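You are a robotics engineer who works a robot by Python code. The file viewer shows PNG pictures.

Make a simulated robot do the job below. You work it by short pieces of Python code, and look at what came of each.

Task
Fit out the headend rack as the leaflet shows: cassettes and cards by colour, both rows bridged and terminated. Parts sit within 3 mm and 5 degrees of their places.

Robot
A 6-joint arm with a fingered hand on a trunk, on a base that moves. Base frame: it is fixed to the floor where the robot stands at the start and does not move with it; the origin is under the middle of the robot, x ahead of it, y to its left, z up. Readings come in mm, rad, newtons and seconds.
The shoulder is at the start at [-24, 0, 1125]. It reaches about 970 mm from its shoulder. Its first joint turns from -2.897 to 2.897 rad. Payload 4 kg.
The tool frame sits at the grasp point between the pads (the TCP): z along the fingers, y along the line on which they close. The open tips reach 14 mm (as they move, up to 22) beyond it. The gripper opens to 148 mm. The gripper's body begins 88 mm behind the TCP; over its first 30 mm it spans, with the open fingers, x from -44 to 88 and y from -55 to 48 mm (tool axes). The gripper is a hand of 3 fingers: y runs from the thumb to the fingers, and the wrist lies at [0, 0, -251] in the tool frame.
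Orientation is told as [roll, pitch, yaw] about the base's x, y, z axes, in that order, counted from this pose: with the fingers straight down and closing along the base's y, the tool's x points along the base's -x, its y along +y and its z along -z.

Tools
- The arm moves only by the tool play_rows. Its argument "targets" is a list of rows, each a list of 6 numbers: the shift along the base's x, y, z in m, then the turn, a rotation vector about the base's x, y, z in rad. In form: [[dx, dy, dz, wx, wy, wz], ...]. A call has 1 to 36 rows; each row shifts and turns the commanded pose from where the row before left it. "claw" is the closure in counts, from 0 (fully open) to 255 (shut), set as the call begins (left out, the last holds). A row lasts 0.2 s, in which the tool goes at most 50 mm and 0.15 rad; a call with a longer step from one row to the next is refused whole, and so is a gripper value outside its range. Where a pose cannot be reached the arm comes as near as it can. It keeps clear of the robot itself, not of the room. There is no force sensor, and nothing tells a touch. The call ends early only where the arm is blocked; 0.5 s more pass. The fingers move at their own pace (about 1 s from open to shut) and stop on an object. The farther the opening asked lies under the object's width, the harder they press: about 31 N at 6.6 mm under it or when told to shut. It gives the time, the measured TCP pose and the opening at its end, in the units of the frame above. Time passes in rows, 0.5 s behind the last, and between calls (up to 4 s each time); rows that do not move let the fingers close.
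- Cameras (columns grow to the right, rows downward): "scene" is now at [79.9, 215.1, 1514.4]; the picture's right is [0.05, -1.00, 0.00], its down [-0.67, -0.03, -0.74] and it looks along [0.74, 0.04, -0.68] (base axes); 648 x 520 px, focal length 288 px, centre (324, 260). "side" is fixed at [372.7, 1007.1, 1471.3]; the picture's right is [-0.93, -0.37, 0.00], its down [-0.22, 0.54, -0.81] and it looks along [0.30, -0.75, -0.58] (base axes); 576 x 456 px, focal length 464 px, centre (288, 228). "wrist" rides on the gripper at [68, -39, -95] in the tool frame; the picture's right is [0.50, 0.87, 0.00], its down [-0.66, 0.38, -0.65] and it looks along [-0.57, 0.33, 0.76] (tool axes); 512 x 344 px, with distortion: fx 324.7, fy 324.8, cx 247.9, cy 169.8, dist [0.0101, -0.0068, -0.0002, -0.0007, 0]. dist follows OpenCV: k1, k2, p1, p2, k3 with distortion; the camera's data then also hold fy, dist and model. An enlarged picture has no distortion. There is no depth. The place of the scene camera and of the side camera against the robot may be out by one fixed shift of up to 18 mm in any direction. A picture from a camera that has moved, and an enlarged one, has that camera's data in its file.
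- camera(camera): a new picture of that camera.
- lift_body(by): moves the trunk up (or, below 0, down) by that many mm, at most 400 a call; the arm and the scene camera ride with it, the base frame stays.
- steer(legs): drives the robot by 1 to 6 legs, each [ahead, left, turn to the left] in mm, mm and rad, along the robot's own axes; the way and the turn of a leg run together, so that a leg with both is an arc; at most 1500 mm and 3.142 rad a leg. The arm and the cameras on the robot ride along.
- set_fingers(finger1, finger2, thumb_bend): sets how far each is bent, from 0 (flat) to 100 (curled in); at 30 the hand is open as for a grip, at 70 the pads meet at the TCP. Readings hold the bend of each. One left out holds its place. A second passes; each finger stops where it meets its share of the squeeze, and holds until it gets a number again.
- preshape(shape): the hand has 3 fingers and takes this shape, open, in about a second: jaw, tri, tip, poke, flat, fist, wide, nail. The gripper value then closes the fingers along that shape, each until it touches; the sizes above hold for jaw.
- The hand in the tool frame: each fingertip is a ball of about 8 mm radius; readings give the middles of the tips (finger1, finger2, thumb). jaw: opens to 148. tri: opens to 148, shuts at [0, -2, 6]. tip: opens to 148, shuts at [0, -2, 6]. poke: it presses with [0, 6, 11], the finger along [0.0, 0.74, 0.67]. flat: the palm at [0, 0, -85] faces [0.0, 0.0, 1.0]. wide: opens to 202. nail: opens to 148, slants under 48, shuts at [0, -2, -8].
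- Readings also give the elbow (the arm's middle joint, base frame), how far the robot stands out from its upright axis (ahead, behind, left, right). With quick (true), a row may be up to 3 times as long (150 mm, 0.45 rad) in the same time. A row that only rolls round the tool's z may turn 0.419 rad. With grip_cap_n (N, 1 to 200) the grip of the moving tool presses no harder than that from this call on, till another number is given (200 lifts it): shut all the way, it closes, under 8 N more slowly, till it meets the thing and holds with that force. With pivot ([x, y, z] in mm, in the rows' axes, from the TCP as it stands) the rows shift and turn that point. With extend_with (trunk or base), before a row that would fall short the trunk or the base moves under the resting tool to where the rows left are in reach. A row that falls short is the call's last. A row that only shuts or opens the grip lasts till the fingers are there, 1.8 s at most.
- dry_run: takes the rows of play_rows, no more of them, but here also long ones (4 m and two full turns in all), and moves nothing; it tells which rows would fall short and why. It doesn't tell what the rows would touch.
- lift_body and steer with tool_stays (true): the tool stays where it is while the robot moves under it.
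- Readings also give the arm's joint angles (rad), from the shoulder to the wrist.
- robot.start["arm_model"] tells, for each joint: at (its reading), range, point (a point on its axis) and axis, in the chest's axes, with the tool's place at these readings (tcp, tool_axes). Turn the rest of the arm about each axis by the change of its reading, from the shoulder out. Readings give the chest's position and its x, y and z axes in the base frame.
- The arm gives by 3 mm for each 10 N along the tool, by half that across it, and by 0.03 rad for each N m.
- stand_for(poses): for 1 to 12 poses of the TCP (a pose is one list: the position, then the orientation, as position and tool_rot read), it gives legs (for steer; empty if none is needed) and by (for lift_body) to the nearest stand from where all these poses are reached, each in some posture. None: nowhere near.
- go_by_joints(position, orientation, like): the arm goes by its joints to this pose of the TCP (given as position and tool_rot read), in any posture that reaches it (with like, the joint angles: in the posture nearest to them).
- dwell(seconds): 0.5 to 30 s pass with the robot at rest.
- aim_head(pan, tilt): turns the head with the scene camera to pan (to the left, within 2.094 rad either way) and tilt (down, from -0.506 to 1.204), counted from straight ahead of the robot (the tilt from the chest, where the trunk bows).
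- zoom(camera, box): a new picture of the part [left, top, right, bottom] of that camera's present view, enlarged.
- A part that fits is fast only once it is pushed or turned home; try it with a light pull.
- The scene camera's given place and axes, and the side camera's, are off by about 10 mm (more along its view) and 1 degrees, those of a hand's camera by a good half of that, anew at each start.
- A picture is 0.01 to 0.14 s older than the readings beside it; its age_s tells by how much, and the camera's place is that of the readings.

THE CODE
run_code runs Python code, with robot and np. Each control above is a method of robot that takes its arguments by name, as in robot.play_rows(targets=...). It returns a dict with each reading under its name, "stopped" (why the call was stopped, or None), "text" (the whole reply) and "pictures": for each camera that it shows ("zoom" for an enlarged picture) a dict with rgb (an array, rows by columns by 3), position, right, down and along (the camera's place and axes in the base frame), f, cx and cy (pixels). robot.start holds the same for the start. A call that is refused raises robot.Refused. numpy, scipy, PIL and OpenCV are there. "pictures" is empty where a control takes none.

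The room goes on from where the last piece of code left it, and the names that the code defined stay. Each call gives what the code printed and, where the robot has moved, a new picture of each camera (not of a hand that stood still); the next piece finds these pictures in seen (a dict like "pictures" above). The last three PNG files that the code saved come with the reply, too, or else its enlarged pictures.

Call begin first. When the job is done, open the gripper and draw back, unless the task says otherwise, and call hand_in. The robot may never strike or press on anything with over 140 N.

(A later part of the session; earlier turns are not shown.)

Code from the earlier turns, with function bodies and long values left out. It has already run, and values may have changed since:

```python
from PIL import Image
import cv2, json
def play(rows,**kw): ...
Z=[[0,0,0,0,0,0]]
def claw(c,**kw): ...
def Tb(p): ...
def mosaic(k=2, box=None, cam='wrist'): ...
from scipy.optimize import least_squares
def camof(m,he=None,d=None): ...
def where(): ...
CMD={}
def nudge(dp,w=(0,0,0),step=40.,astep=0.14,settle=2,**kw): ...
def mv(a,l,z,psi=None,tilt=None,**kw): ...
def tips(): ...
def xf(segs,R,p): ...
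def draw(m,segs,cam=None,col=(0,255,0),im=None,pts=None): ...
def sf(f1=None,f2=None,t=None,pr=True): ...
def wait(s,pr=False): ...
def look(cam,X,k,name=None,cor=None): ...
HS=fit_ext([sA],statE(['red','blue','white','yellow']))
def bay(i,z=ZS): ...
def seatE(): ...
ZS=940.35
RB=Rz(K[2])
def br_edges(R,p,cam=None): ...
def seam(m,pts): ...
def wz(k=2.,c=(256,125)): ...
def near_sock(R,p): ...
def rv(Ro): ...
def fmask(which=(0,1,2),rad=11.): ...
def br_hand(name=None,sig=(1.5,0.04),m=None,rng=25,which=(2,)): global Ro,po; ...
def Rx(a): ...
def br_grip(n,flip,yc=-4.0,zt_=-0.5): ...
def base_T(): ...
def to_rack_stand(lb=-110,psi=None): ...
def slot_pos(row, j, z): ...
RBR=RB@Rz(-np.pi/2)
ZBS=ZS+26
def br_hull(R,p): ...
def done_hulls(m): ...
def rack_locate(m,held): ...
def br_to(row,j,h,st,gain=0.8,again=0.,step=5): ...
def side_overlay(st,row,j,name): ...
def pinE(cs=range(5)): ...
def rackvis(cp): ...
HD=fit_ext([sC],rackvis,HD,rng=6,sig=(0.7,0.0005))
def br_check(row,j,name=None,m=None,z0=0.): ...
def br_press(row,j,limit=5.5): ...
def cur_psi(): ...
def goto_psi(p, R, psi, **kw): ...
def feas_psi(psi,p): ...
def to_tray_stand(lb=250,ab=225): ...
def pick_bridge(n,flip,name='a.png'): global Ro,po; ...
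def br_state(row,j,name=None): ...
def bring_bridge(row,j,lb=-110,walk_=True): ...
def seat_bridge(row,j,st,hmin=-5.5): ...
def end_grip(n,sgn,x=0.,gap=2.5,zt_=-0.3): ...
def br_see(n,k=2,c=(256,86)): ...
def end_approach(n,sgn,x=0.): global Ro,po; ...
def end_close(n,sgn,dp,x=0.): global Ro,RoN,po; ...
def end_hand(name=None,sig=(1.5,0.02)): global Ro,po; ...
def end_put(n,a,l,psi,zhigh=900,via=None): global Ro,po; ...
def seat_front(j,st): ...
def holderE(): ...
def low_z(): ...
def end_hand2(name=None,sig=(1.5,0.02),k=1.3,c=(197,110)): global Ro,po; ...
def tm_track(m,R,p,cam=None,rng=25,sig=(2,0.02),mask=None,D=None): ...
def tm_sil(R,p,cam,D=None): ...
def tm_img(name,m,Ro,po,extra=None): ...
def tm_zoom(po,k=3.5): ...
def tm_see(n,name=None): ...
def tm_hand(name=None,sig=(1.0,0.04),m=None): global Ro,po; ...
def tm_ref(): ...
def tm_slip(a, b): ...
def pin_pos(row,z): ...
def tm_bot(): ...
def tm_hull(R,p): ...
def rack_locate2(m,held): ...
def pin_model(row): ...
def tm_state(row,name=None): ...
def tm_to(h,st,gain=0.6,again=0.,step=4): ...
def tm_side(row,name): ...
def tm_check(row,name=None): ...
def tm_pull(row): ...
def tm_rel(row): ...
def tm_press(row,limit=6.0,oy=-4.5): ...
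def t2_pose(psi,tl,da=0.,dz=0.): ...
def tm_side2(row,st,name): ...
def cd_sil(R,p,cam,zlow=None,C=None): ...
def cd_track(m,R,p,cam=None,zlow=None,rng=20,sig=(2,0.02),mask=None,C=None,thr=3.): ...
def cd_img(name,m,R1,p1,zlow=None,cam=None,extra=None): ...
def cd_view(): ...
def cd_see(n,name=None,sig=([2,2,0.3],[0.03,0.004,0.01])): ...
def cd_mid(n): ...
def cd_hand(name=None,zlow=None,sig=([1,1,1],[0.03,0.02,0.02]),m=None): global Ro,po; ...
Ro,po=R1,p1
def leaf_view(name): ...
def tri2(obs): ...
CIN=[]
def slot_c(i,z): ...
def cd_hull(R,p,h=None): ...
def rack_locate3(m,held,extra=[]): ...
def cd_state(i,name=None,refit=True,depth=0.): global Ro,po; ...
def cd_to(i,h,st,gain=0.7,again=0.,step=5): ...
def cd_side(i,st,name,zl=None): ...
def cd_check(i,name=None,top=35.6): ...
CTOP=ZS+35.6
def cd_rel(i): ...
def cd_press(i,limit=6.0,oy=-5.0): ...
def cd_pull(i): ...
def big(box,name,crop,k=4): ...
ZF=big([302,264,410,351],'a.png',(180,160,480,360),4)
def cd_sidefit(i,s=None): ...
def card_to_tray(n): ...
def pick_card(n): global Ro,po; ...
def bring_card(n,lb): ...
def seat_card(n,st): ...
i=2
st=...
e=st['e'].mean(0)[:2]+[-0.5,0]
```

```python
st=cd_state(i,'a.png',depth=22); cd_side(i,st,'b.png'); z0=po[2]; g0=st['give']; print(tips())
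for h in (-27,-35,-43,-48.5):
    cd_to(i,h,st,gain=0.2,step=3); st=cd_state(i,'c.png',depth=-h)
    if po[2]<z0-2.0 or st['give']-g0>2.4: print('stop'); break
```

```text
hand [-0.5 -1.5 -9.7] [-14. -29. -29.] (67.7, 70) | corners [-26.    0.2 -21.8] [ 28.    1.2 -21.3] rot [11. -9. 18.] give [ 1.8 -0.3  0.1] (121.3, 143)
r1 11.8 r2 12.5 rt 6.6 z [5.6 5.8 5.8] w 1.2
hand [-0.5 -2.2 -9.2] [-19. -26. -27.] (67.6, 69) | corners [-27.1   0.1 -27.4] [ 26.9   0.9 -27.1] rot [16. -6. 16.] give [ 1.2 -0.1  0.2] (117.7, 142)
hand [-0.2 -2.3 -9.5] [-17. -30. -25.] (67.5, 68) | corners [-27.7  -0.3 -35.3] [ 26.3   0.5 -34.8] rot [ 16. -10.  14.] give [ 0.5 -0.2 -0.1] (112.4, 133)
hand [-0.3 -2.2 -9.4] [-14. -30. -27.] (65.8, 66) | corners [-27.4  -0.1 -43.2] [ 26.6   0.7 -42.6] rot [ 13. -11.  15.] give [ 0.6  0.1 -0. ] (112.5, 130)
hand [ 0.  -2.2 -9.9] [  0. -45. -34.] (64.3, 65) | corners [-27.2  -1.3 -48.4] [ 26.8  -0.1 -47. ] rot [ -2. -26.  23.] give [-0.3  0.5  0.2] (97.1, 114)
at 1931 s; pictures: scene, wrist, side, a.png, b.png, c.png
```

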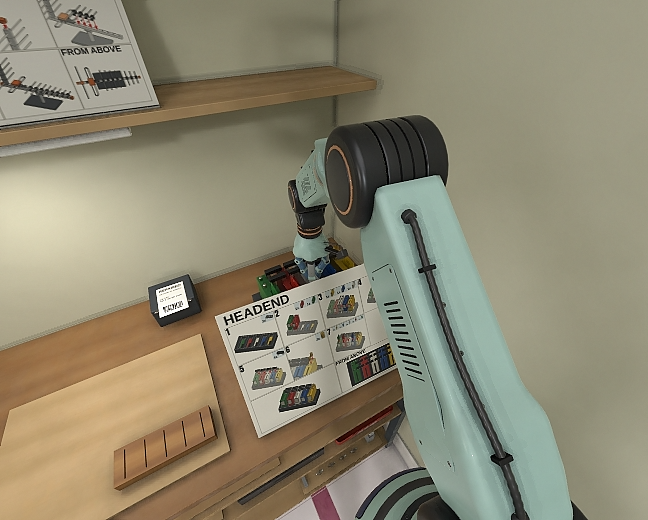

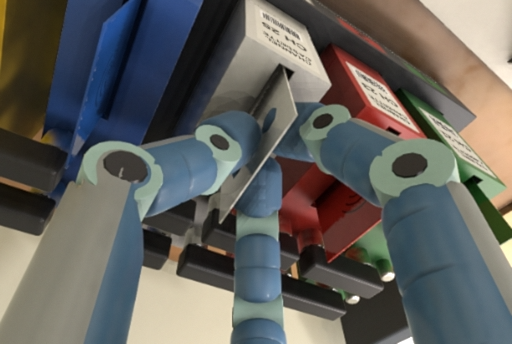

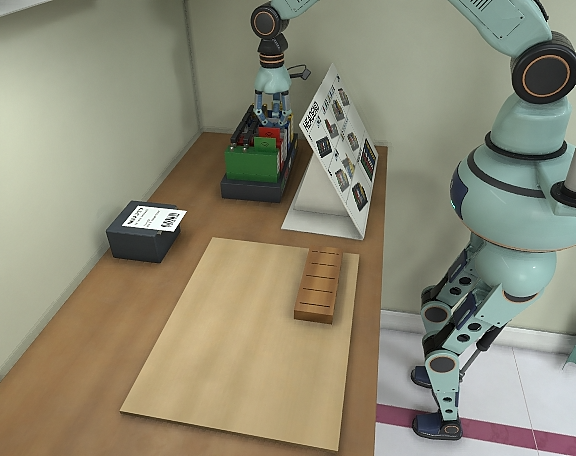

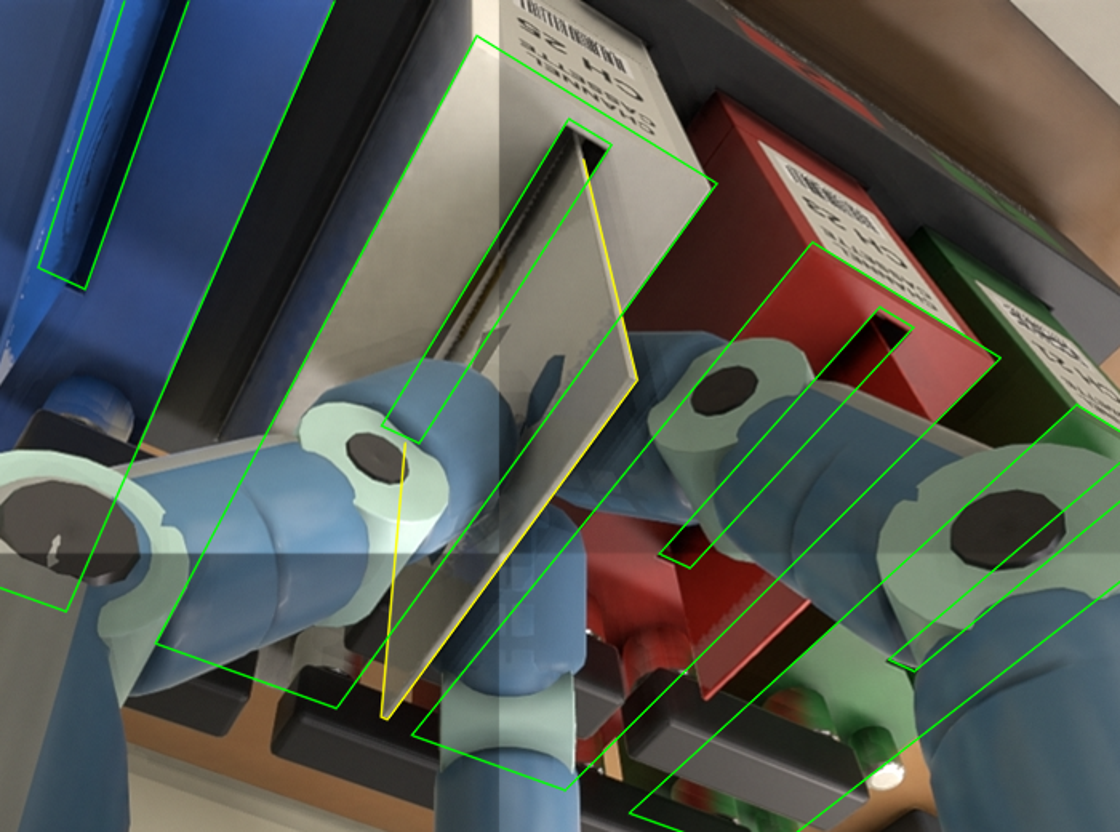

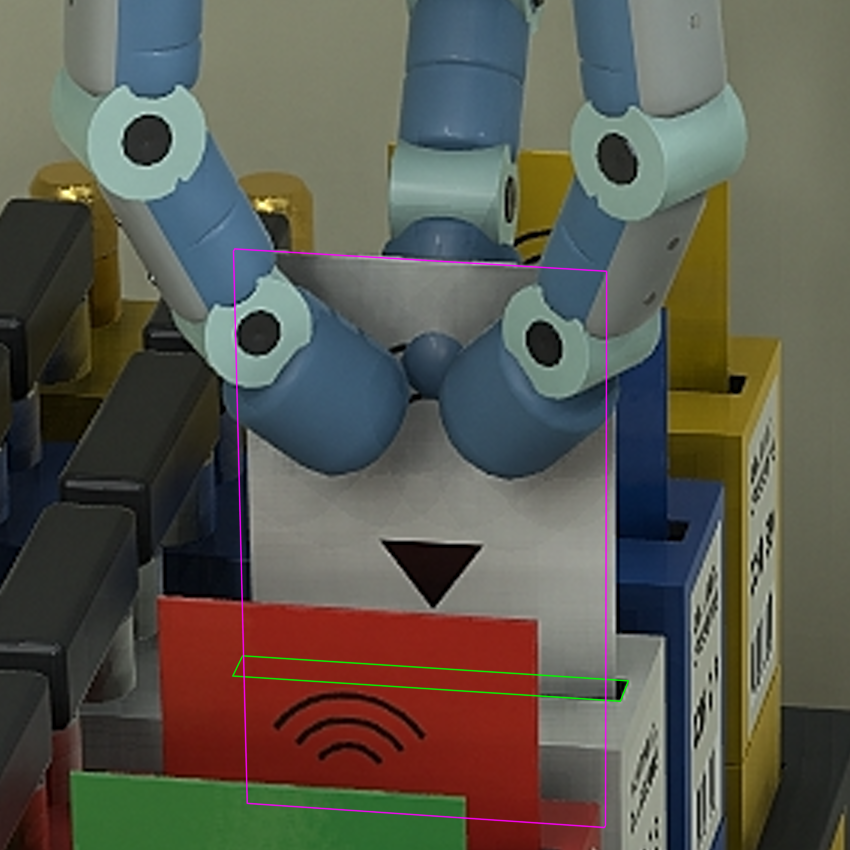

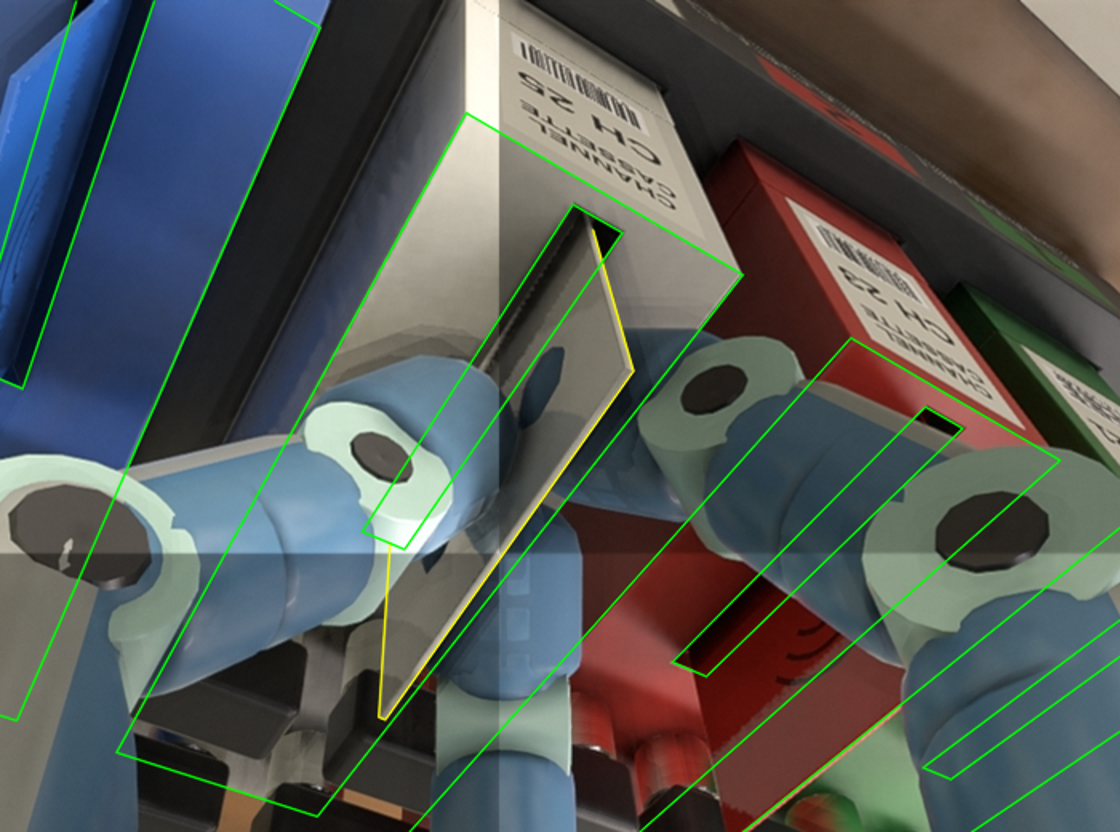

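```python
sf(65,65,64); wait(0.5); nudge([0,0,38],step=8,settle=3)
ck=cd_check(i); cd_press(i); claw(170); play(Z*3); ck=cd_check(i,'a.png'); CIN.append(i)
cd_side(i,dict(Rw=RB,pw=slot_c(i,CTOP)),'b.png',-35)
```

```text
sf 65 65 64 [[15.3, 8.9, 6.2], [-15.1, 7.6, 6.7], [-0.4, -15.9, 5.2]] [65.0, 65.0, 65.0] 14.2
card 2 top [-0.2  -0.35 31.52] rot [19. -3.  7.] (23.3, 33)
tcp rel top [ 0.9 -4.9 21.8] give [ 0.9  0.1 -0.2] r1 6.9 r2 7.1 rt 9.4 z [3.7 3.5 2.8] w 6.9 (141.0, 167)
cmd z 994.0 tcp 993.6 give -0.3 tips z [3.7 3.5 2.8] xy [ 0.3 -0.2]
cmd z 991.0 tcp 991.0 give 0.1 tips z [3.7 3.5 2.8] xy [0.6 1.4]
cmd z 989.0 tcp 990.9 give 1.9 tips z [3.7 4.2 2.8] xy [0.5 1.5]
cmd z 987.0 tcp 989.8 give 2.8 tips z [3.7 5.3 2.8] xy [-0.3  0.6]
cmd z 985.0 tcp 989.5 give 4.6 tips z [3.7 5.3 2.8] xy [-0.   0.7]
cmd z 983.0 tcp 989.4 give 6.4 tips z [3.7 5.3 2.8] xy [0.1 0.7]
tcp rel top [ 0.7 -4.1 13.7] give [0.7 0.9 6.7] r1 6.9 r2 7.5 rt 9.4 z [3.7 5.3 2.8] w 7.8 (129.5, 162)
shift px [ 0.39 -0.36]
card 2 top [ 0.2  -1.74 36.32] rot [29. -3.  0.] (49.5, 54)
at 1949 s; pictures: scene, wrist, side, c.png, a.png, b.png
```

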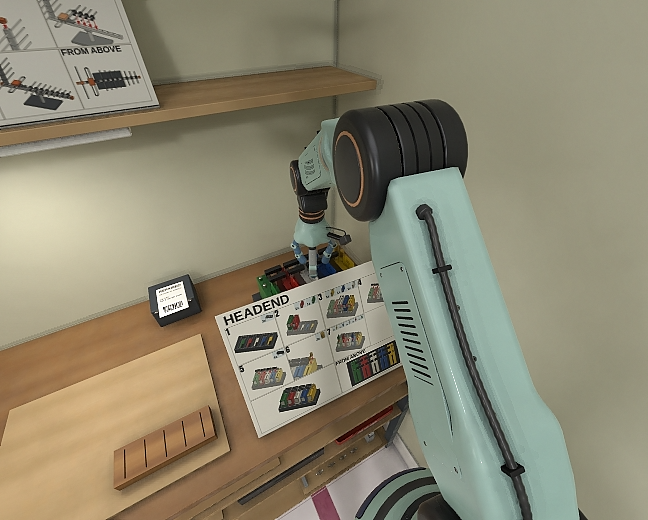

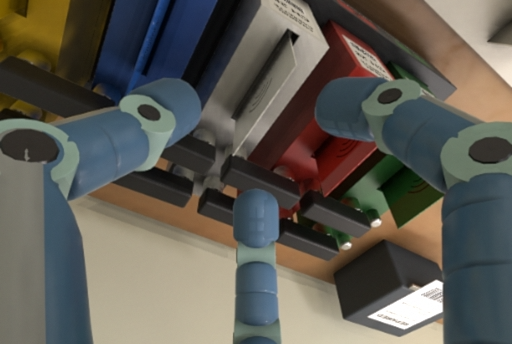

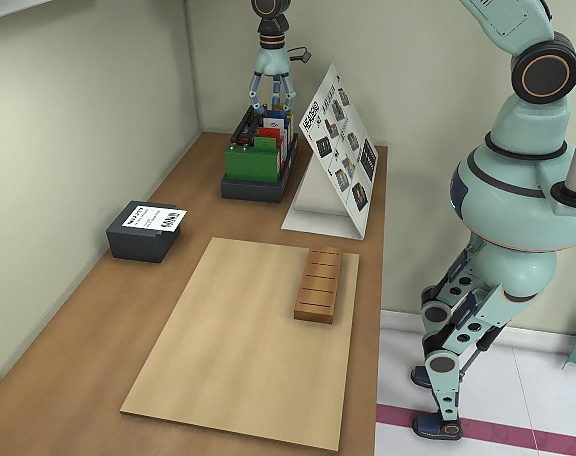

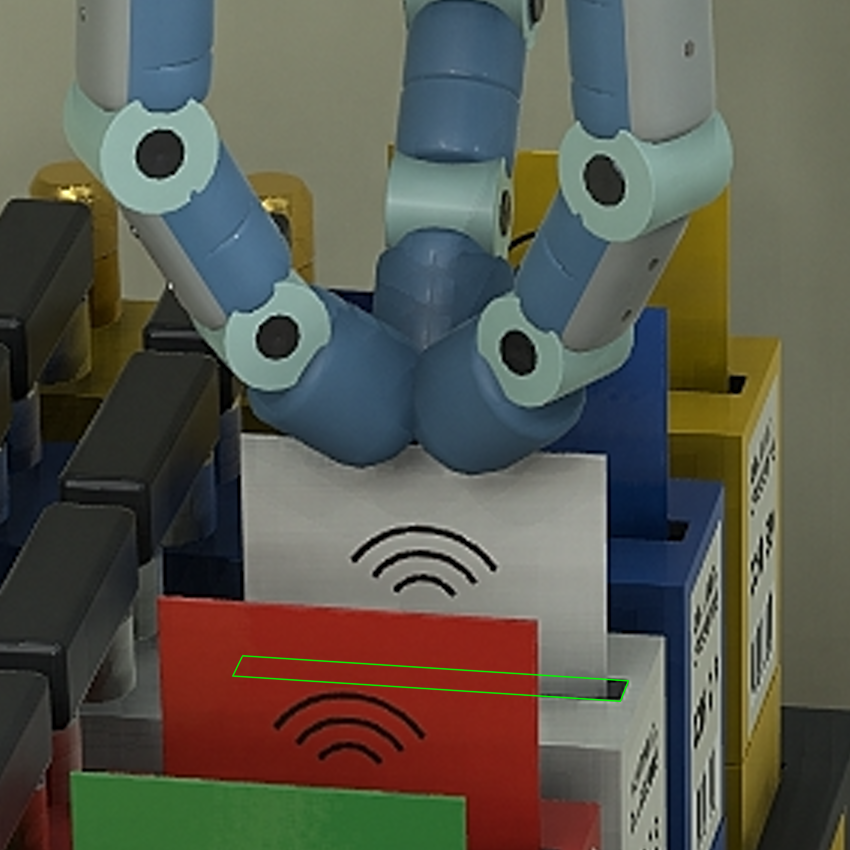

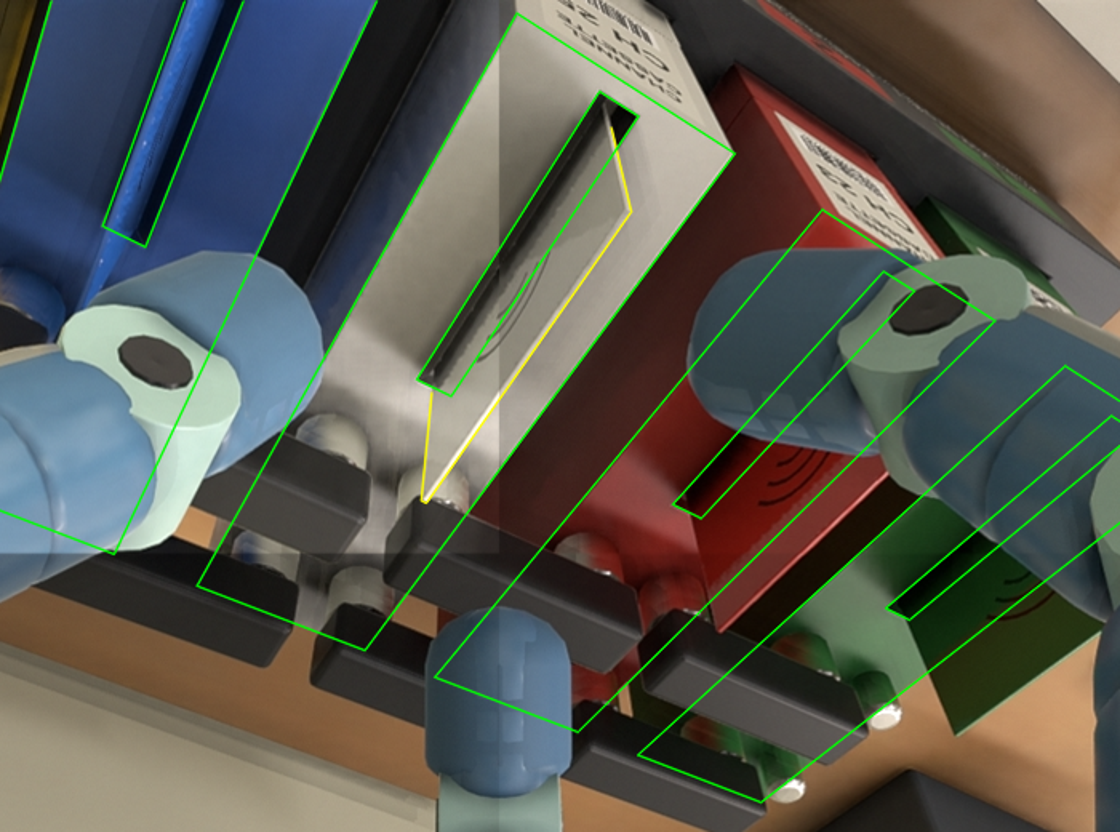

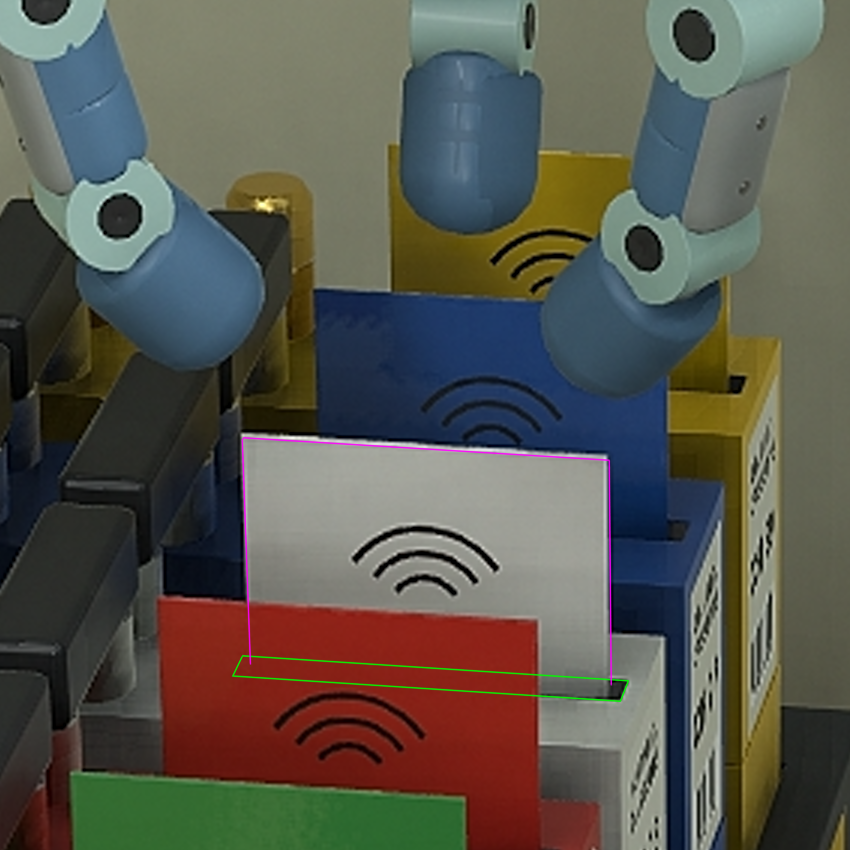

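```python
p=Tb(CMD['p']); mv(p[0]+10,p[1],1050,step=20,settle=2)
Y=lambda i:(2-i)*58.; dk=865.7-ZS
pts=[]
for i,(a,b,c) in enumerate([((161,377),(266,388),(267,514)),((313,396),(415,408),(416,533)),((463,415),(562,427),(563,551)),((610,434),(710,446),(710,570)),((757,453),(856,465),(856,588))]):
    pts+=[((-65,Y(i)+20,0),a),((-65,Y(i)-20,0),b),((-65,Y(i)-20,dk),c)]
pts+=[((65,Y(4)-20,0),(1005,264)),((65,Y(0)+20,0),(303,170)),((65,Y(4)-20,dk),(1004,396))]
X=np.array([p_[0] for p_ in pts],float);U=np.array([p_[1] for p_ in pts],float)
def prj(q,X):
    Xh=np.c_[X,np.ones(len(X))]; w=1+X@q[8:11]; return np.c_[Xh@q[:4]/w,Xh@q[4:8]/w]
A0=np.linalg.lstsq(np.c_[X,np.ones(len(X))],U,rcond=None)[0]
sol=least_squares(lambda q:(prj(q,X)-U).ravel(),np.r_[A0[:,0],A0[:,1],0,0,0],x_scale='jac'); print('rms',np.sqrt((sol.fun**2).mean()).round(2))
im=cv2.resize(ZF['rgb'][160:360,180:480],None,fx=4,fy=4,interpolation=cv2.INTER_LANCZOS4)
for i in range(5):
    for h,col in ((35.6,(255,0,255)),):
        for x in (-60,-6):
            u,v=prj(sol.x,np.array([[x,Y(i),h]]))[0]; cv2.circle(im,(int(round(u)),int(round(v))),3,col,-1)
for px in (16,48):
    u,v=prj(sol.x,np.array([[px,Y(4)-11,24.]]))[0]; cv2.circle(im,(int(round(u)),int(round(v))),3,(0,255,255),-1)
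for x in (9,41):
    for j in range(4):
        u,v=prj(sol.x,np.array([[x,Y(j)-29-25,26.]]))[0]; cv2.circle(im,(int(round(u)),int(round(v))),3,(0,255,0),-1)
Image.fromarray(cv2.resize(im[120:520,130:1050],None,fx=1.8,fy=1.8,interpolation=cv2.INTER_CUBIC)).save('a.png')
```

```text
rms 1.0
at 1950 s; pictures: scene, wrist, side, a.png
```

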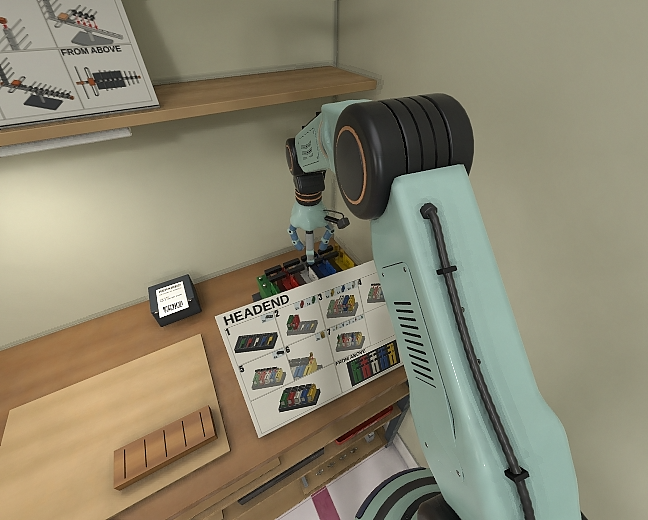

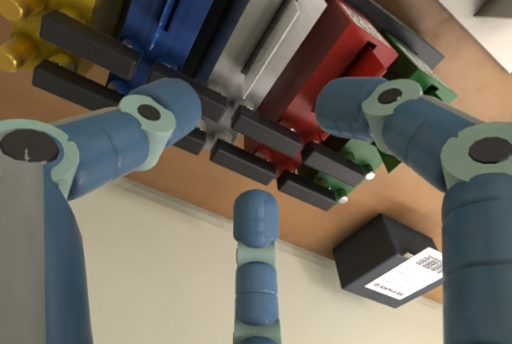

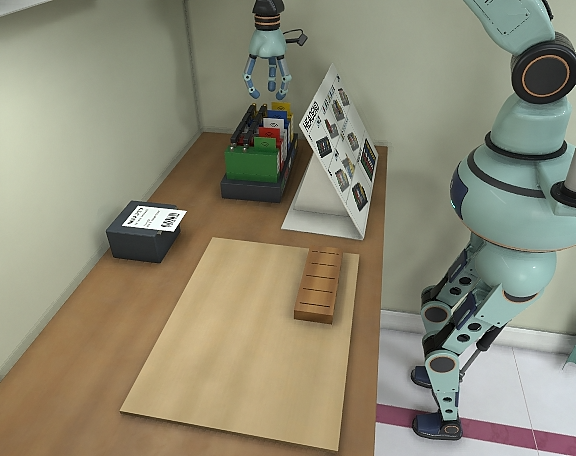

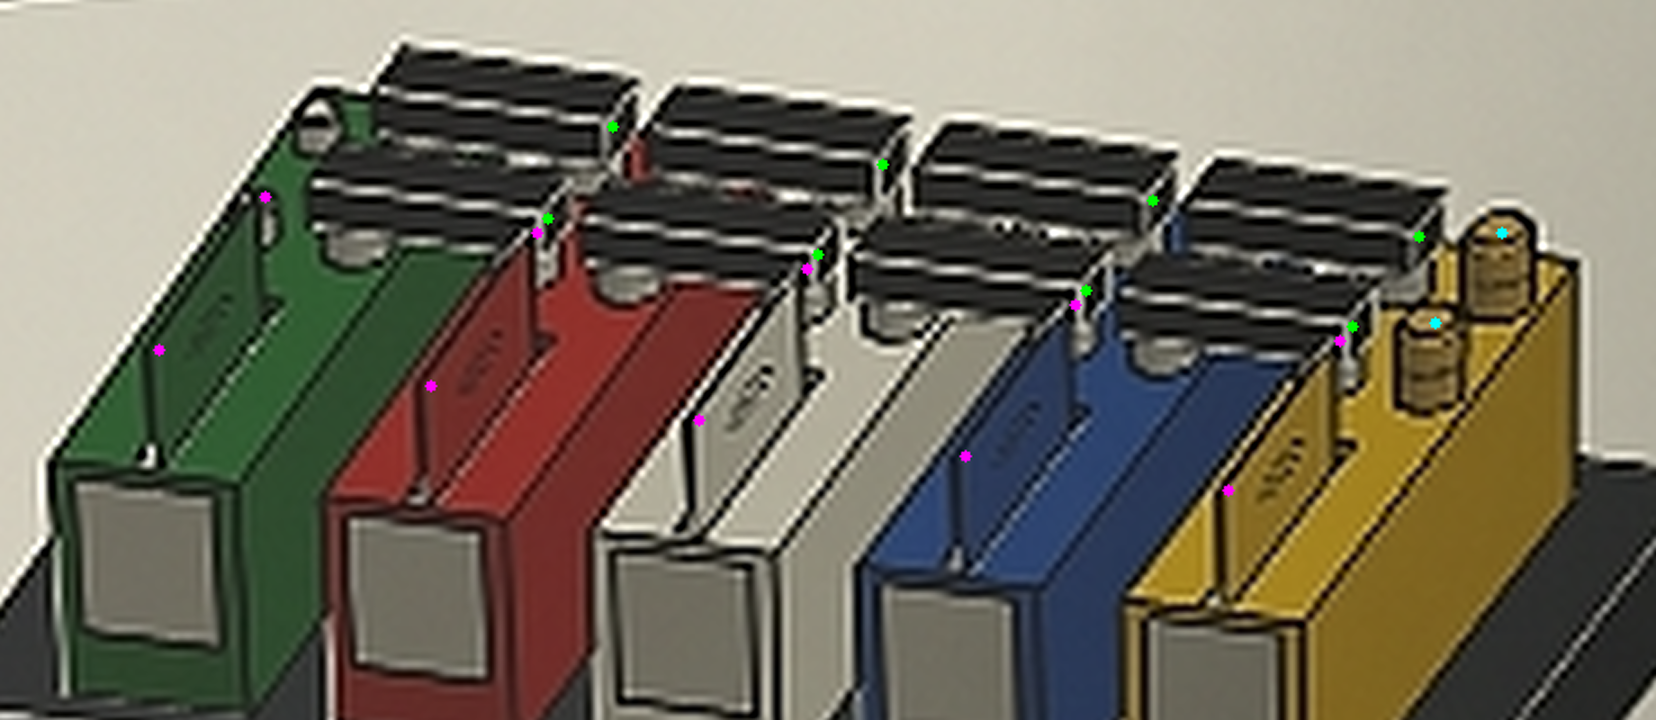

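```python
mv(835,-200,1055,step=25); claw(60); play(Z*3)
def fullE(cam):
    E=seatE()
    for r in (0,1):
        for j in range(4):
            p_=slot_pos(r,j,ZBS); E+=xf(br_edges(RBR,p_,cam),RBR,p_)
        c=pin_pos(r,ZS+23.8); E+=xf(tm_sil(np.eye(3),c,cam),np.eye(3),c)
    for i in range(5): E+=xf(cd_sil(RB,slot_c(i,CTOP),cam,-35.6),RB,slot_c(i,CTOP))
    return E
mv(840,-60,1055,-1.3,step=25,settle=4)
m=mosaic(2); pt,Rt=rack_locate3(m,None); cam=camof(m,None,m['d']); print(m['score'],m['d'].round(2))
Image.fromarray(draw(m,fullE(cam),cam)).save('a.png')
mv(840,130,1055,step=30); mv(760,300,1055,step=30,settle=3)
s=look('side',bay(2,930),4,cor=HD); cs=camof(s,HD); k=2
s4=dict(s); s4['rgb']=cv2.resize(s['rgb'],None,fx=k,fy=k,interpolation=cv2.INTER_CUBIC); s4['f']=s['f']*k; s4['cx']=s['cx']*k+.5; s4['cy']=s['cy']*k+.5
Image.fromarray(draw(s4,fullE(cs),cs,col=(255,0,255))).save('b.png')
```

```text
(111.7, 130) [-0.54 -0.05  0.4   0.    0.    0.  ]
at 1961 s; pictures: scene, wrist, side, a.png, b.png
```

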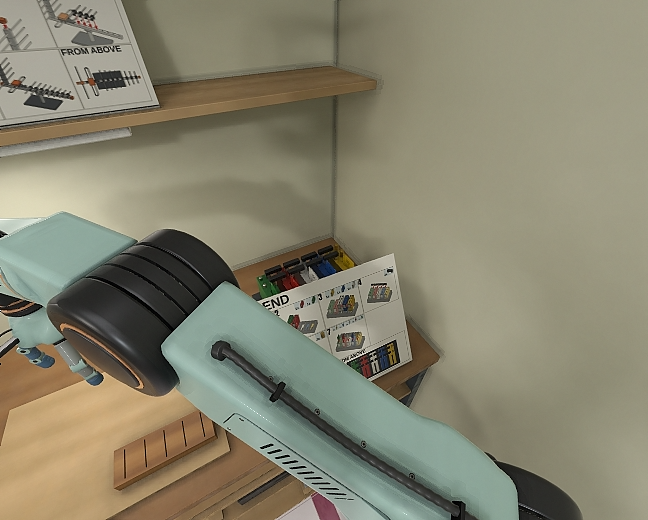

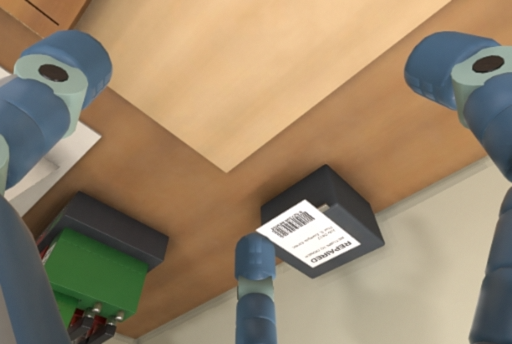

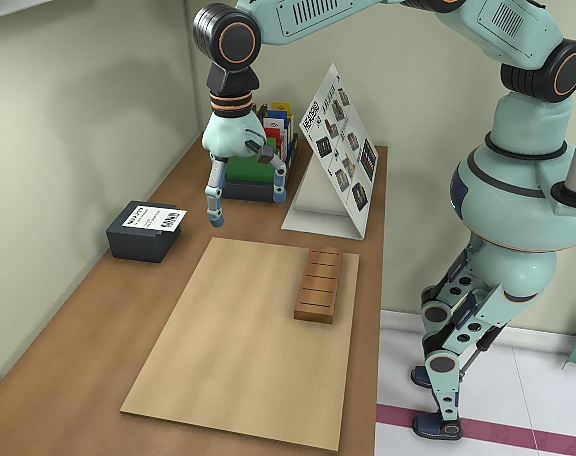

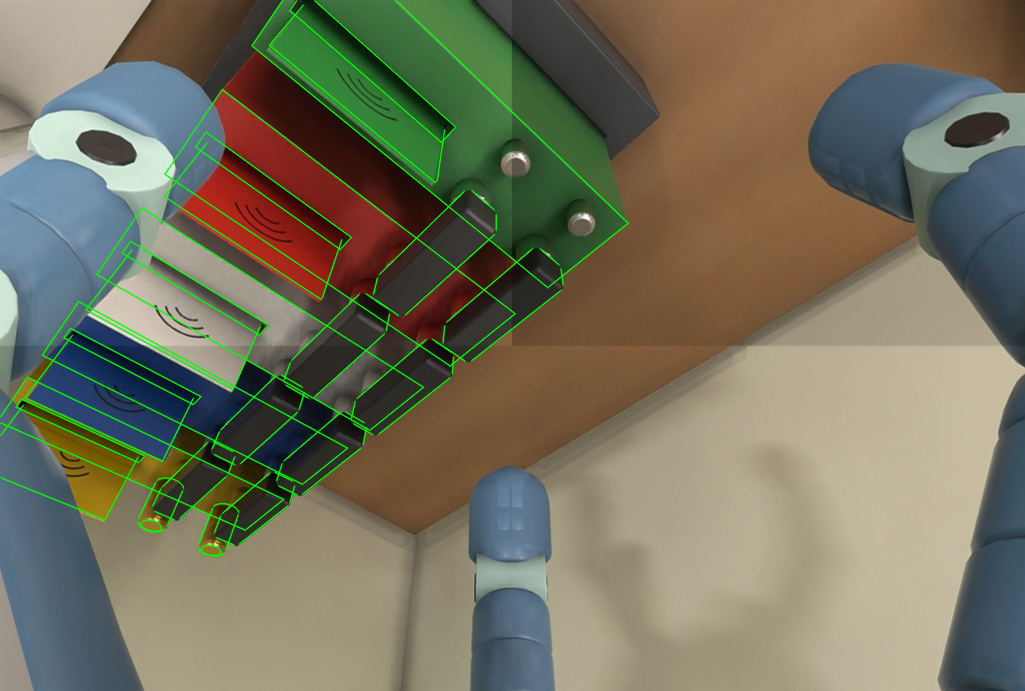

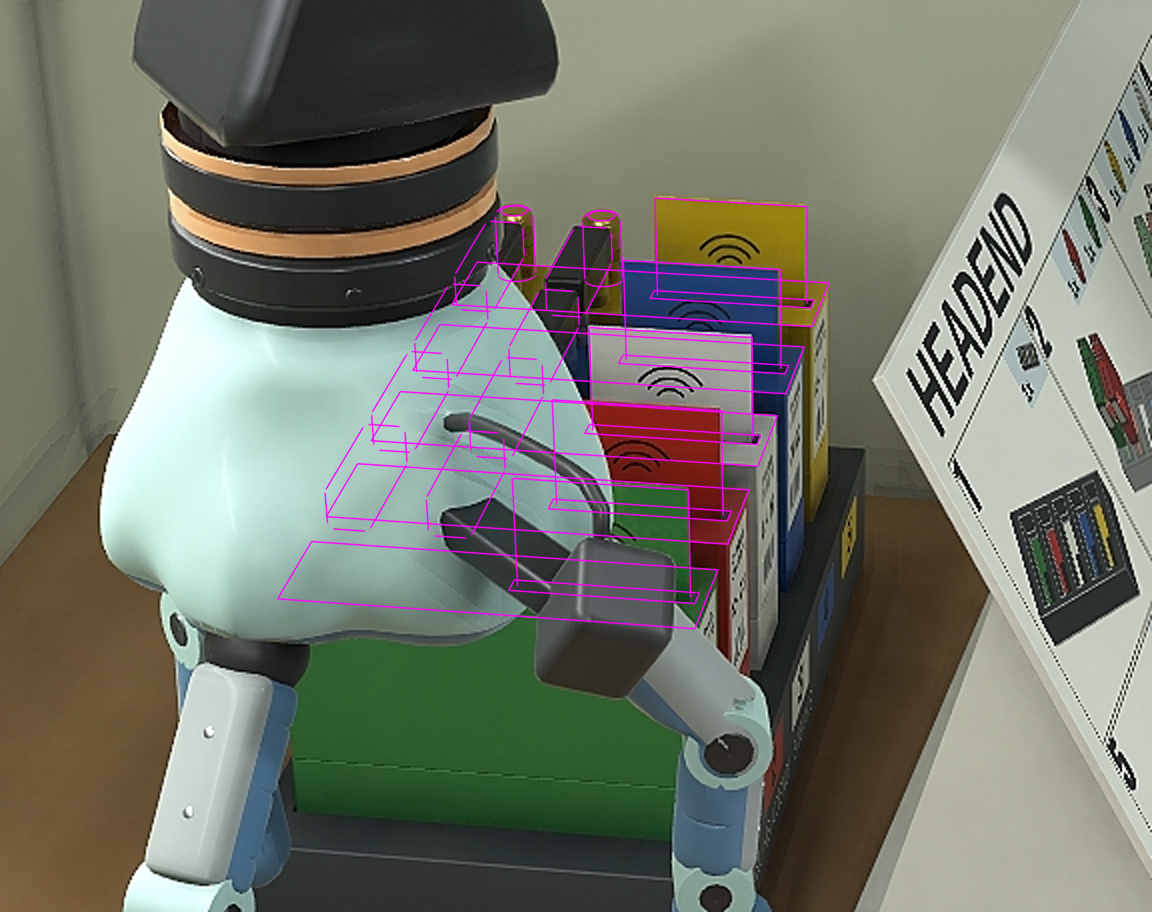

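```python
mv(600,340,1100,step=30); claw(0); play(Z*4); wait(3)
s=look('side',bay(2,930),4,cor=HD); cs=camof(s,HD); k=2
s4=dict(s); s4['rgb']=cv2.resize(s['rgb'],None,fx=k,fy=k,interpolation=cv2.INTER_CUBIC); s4['f']=s['f']*k; s4['cx']=s['cx']*k+.5; s4['cy']=s['cy']*k+.5
Image.fromarray(draw(s4,fullE(cs),cs,col=(255,0,255))).save('a.png')
now=robot.camera(camera='side')['pictures']['side']['rgb']; st0=robot.start['pictures']['side']['rgb']
Image.fromarray(cv2.resize(np.hstack([st0,now]),None,fx=1.4,fy=1.4,interpolation=cv2.INTER_CUBIC)).save('b.png')
z=look('scene',bay(2,950),5,'c.png',cor=HS); where()
```

```text
T [ 600.9  340.1 1098.3] rpy [ 0.     0.001 -1.302] w 147.9 q [-0.899, 0.593, 0.0, 1.332, -0.056, 1.176, 0.649] t 1968.0
at 1968 s; pictures: scene, wrist, side, a.png, b.png, c.png
```

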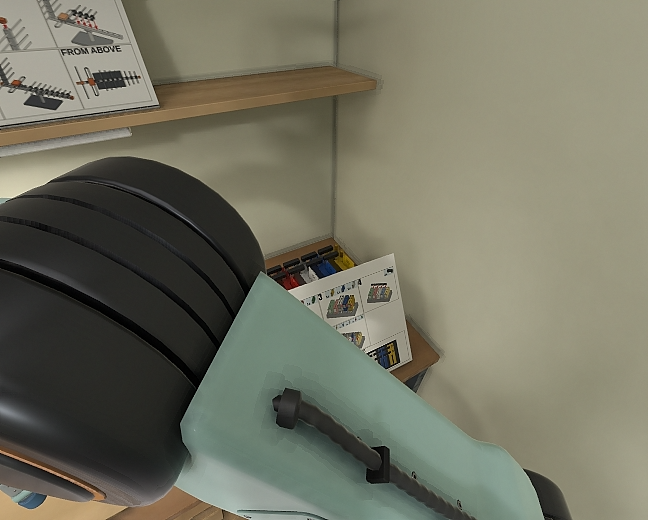

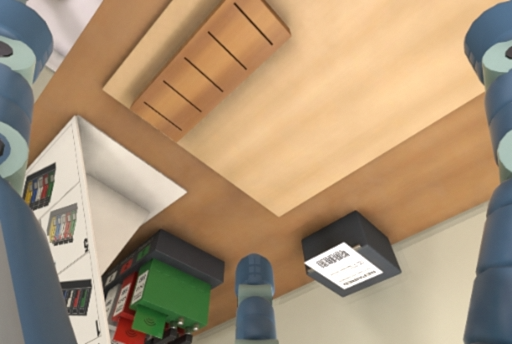

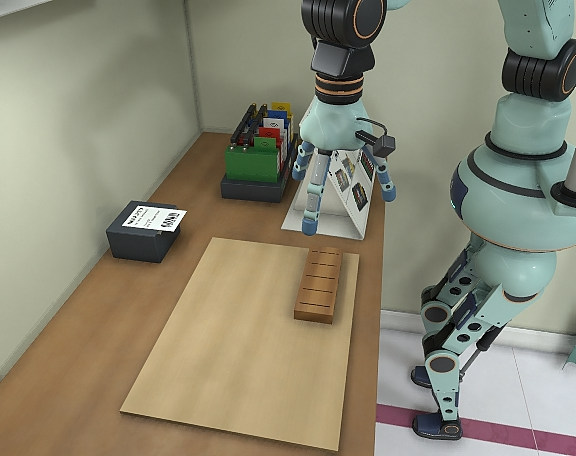

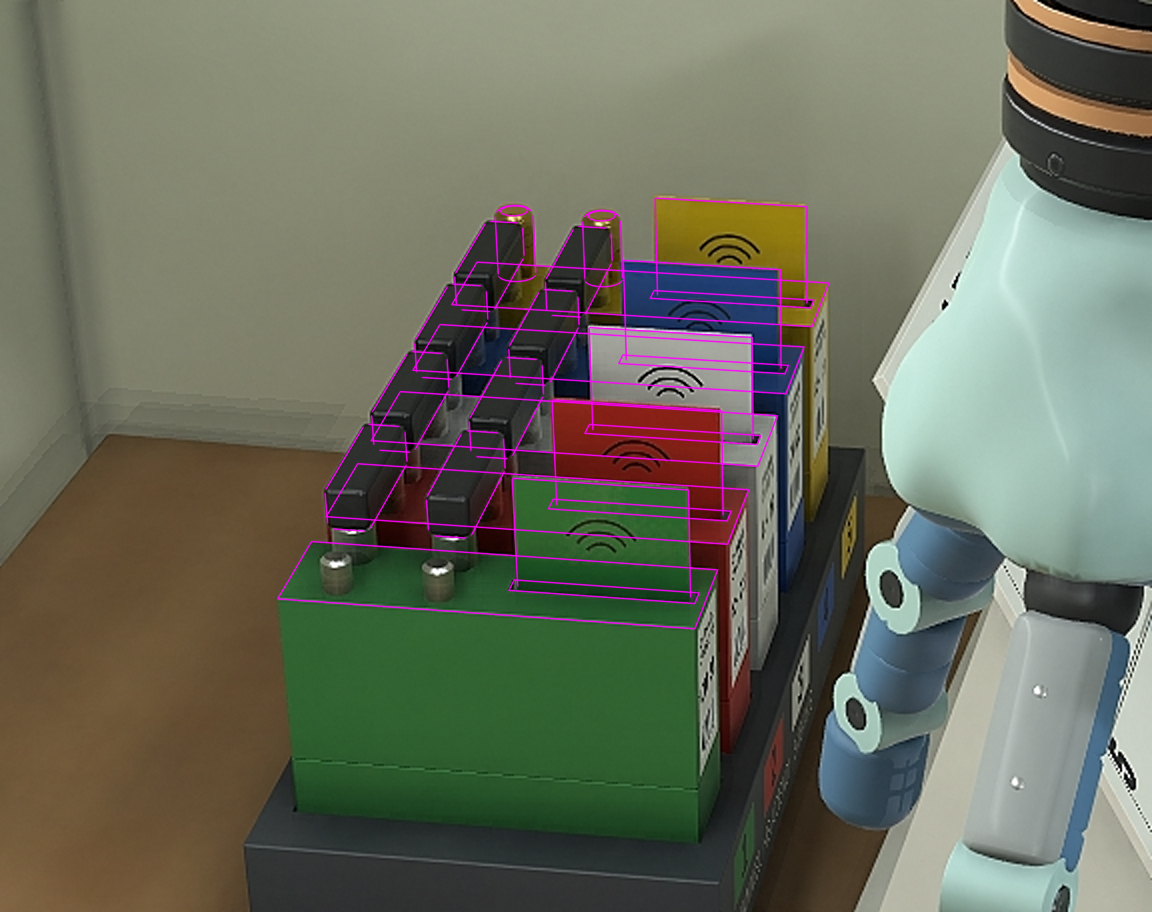

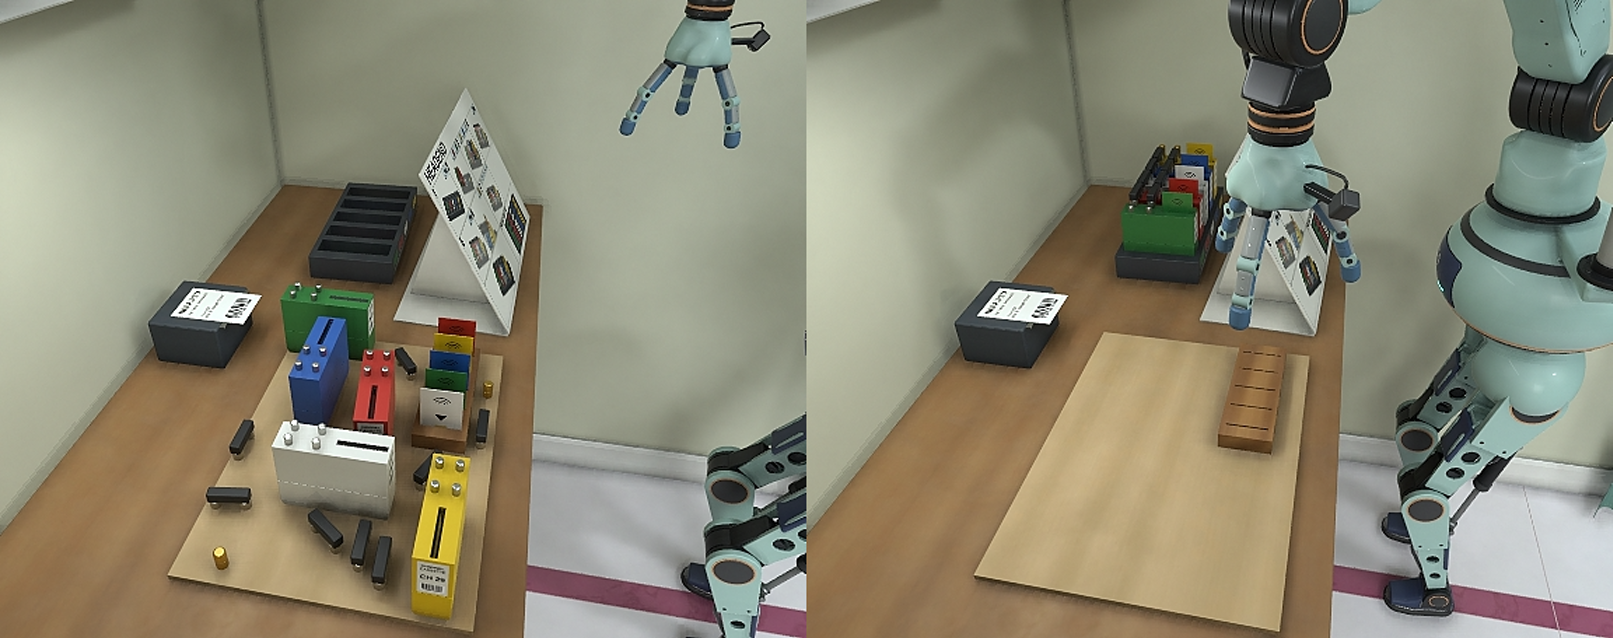

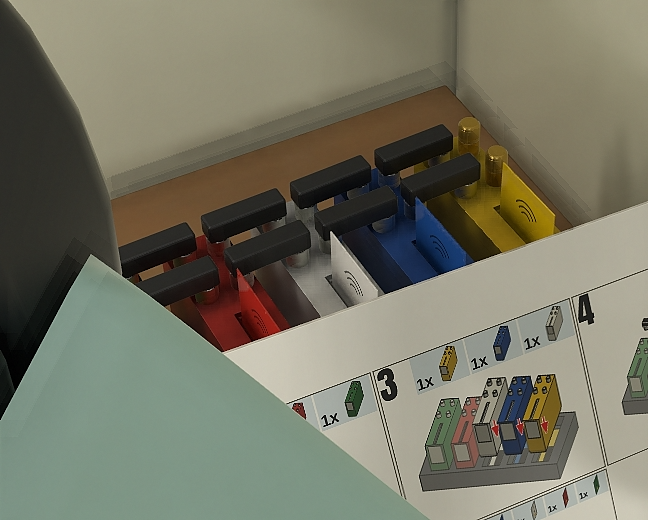

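Request:
hand_in()

```text
Handed in.
```

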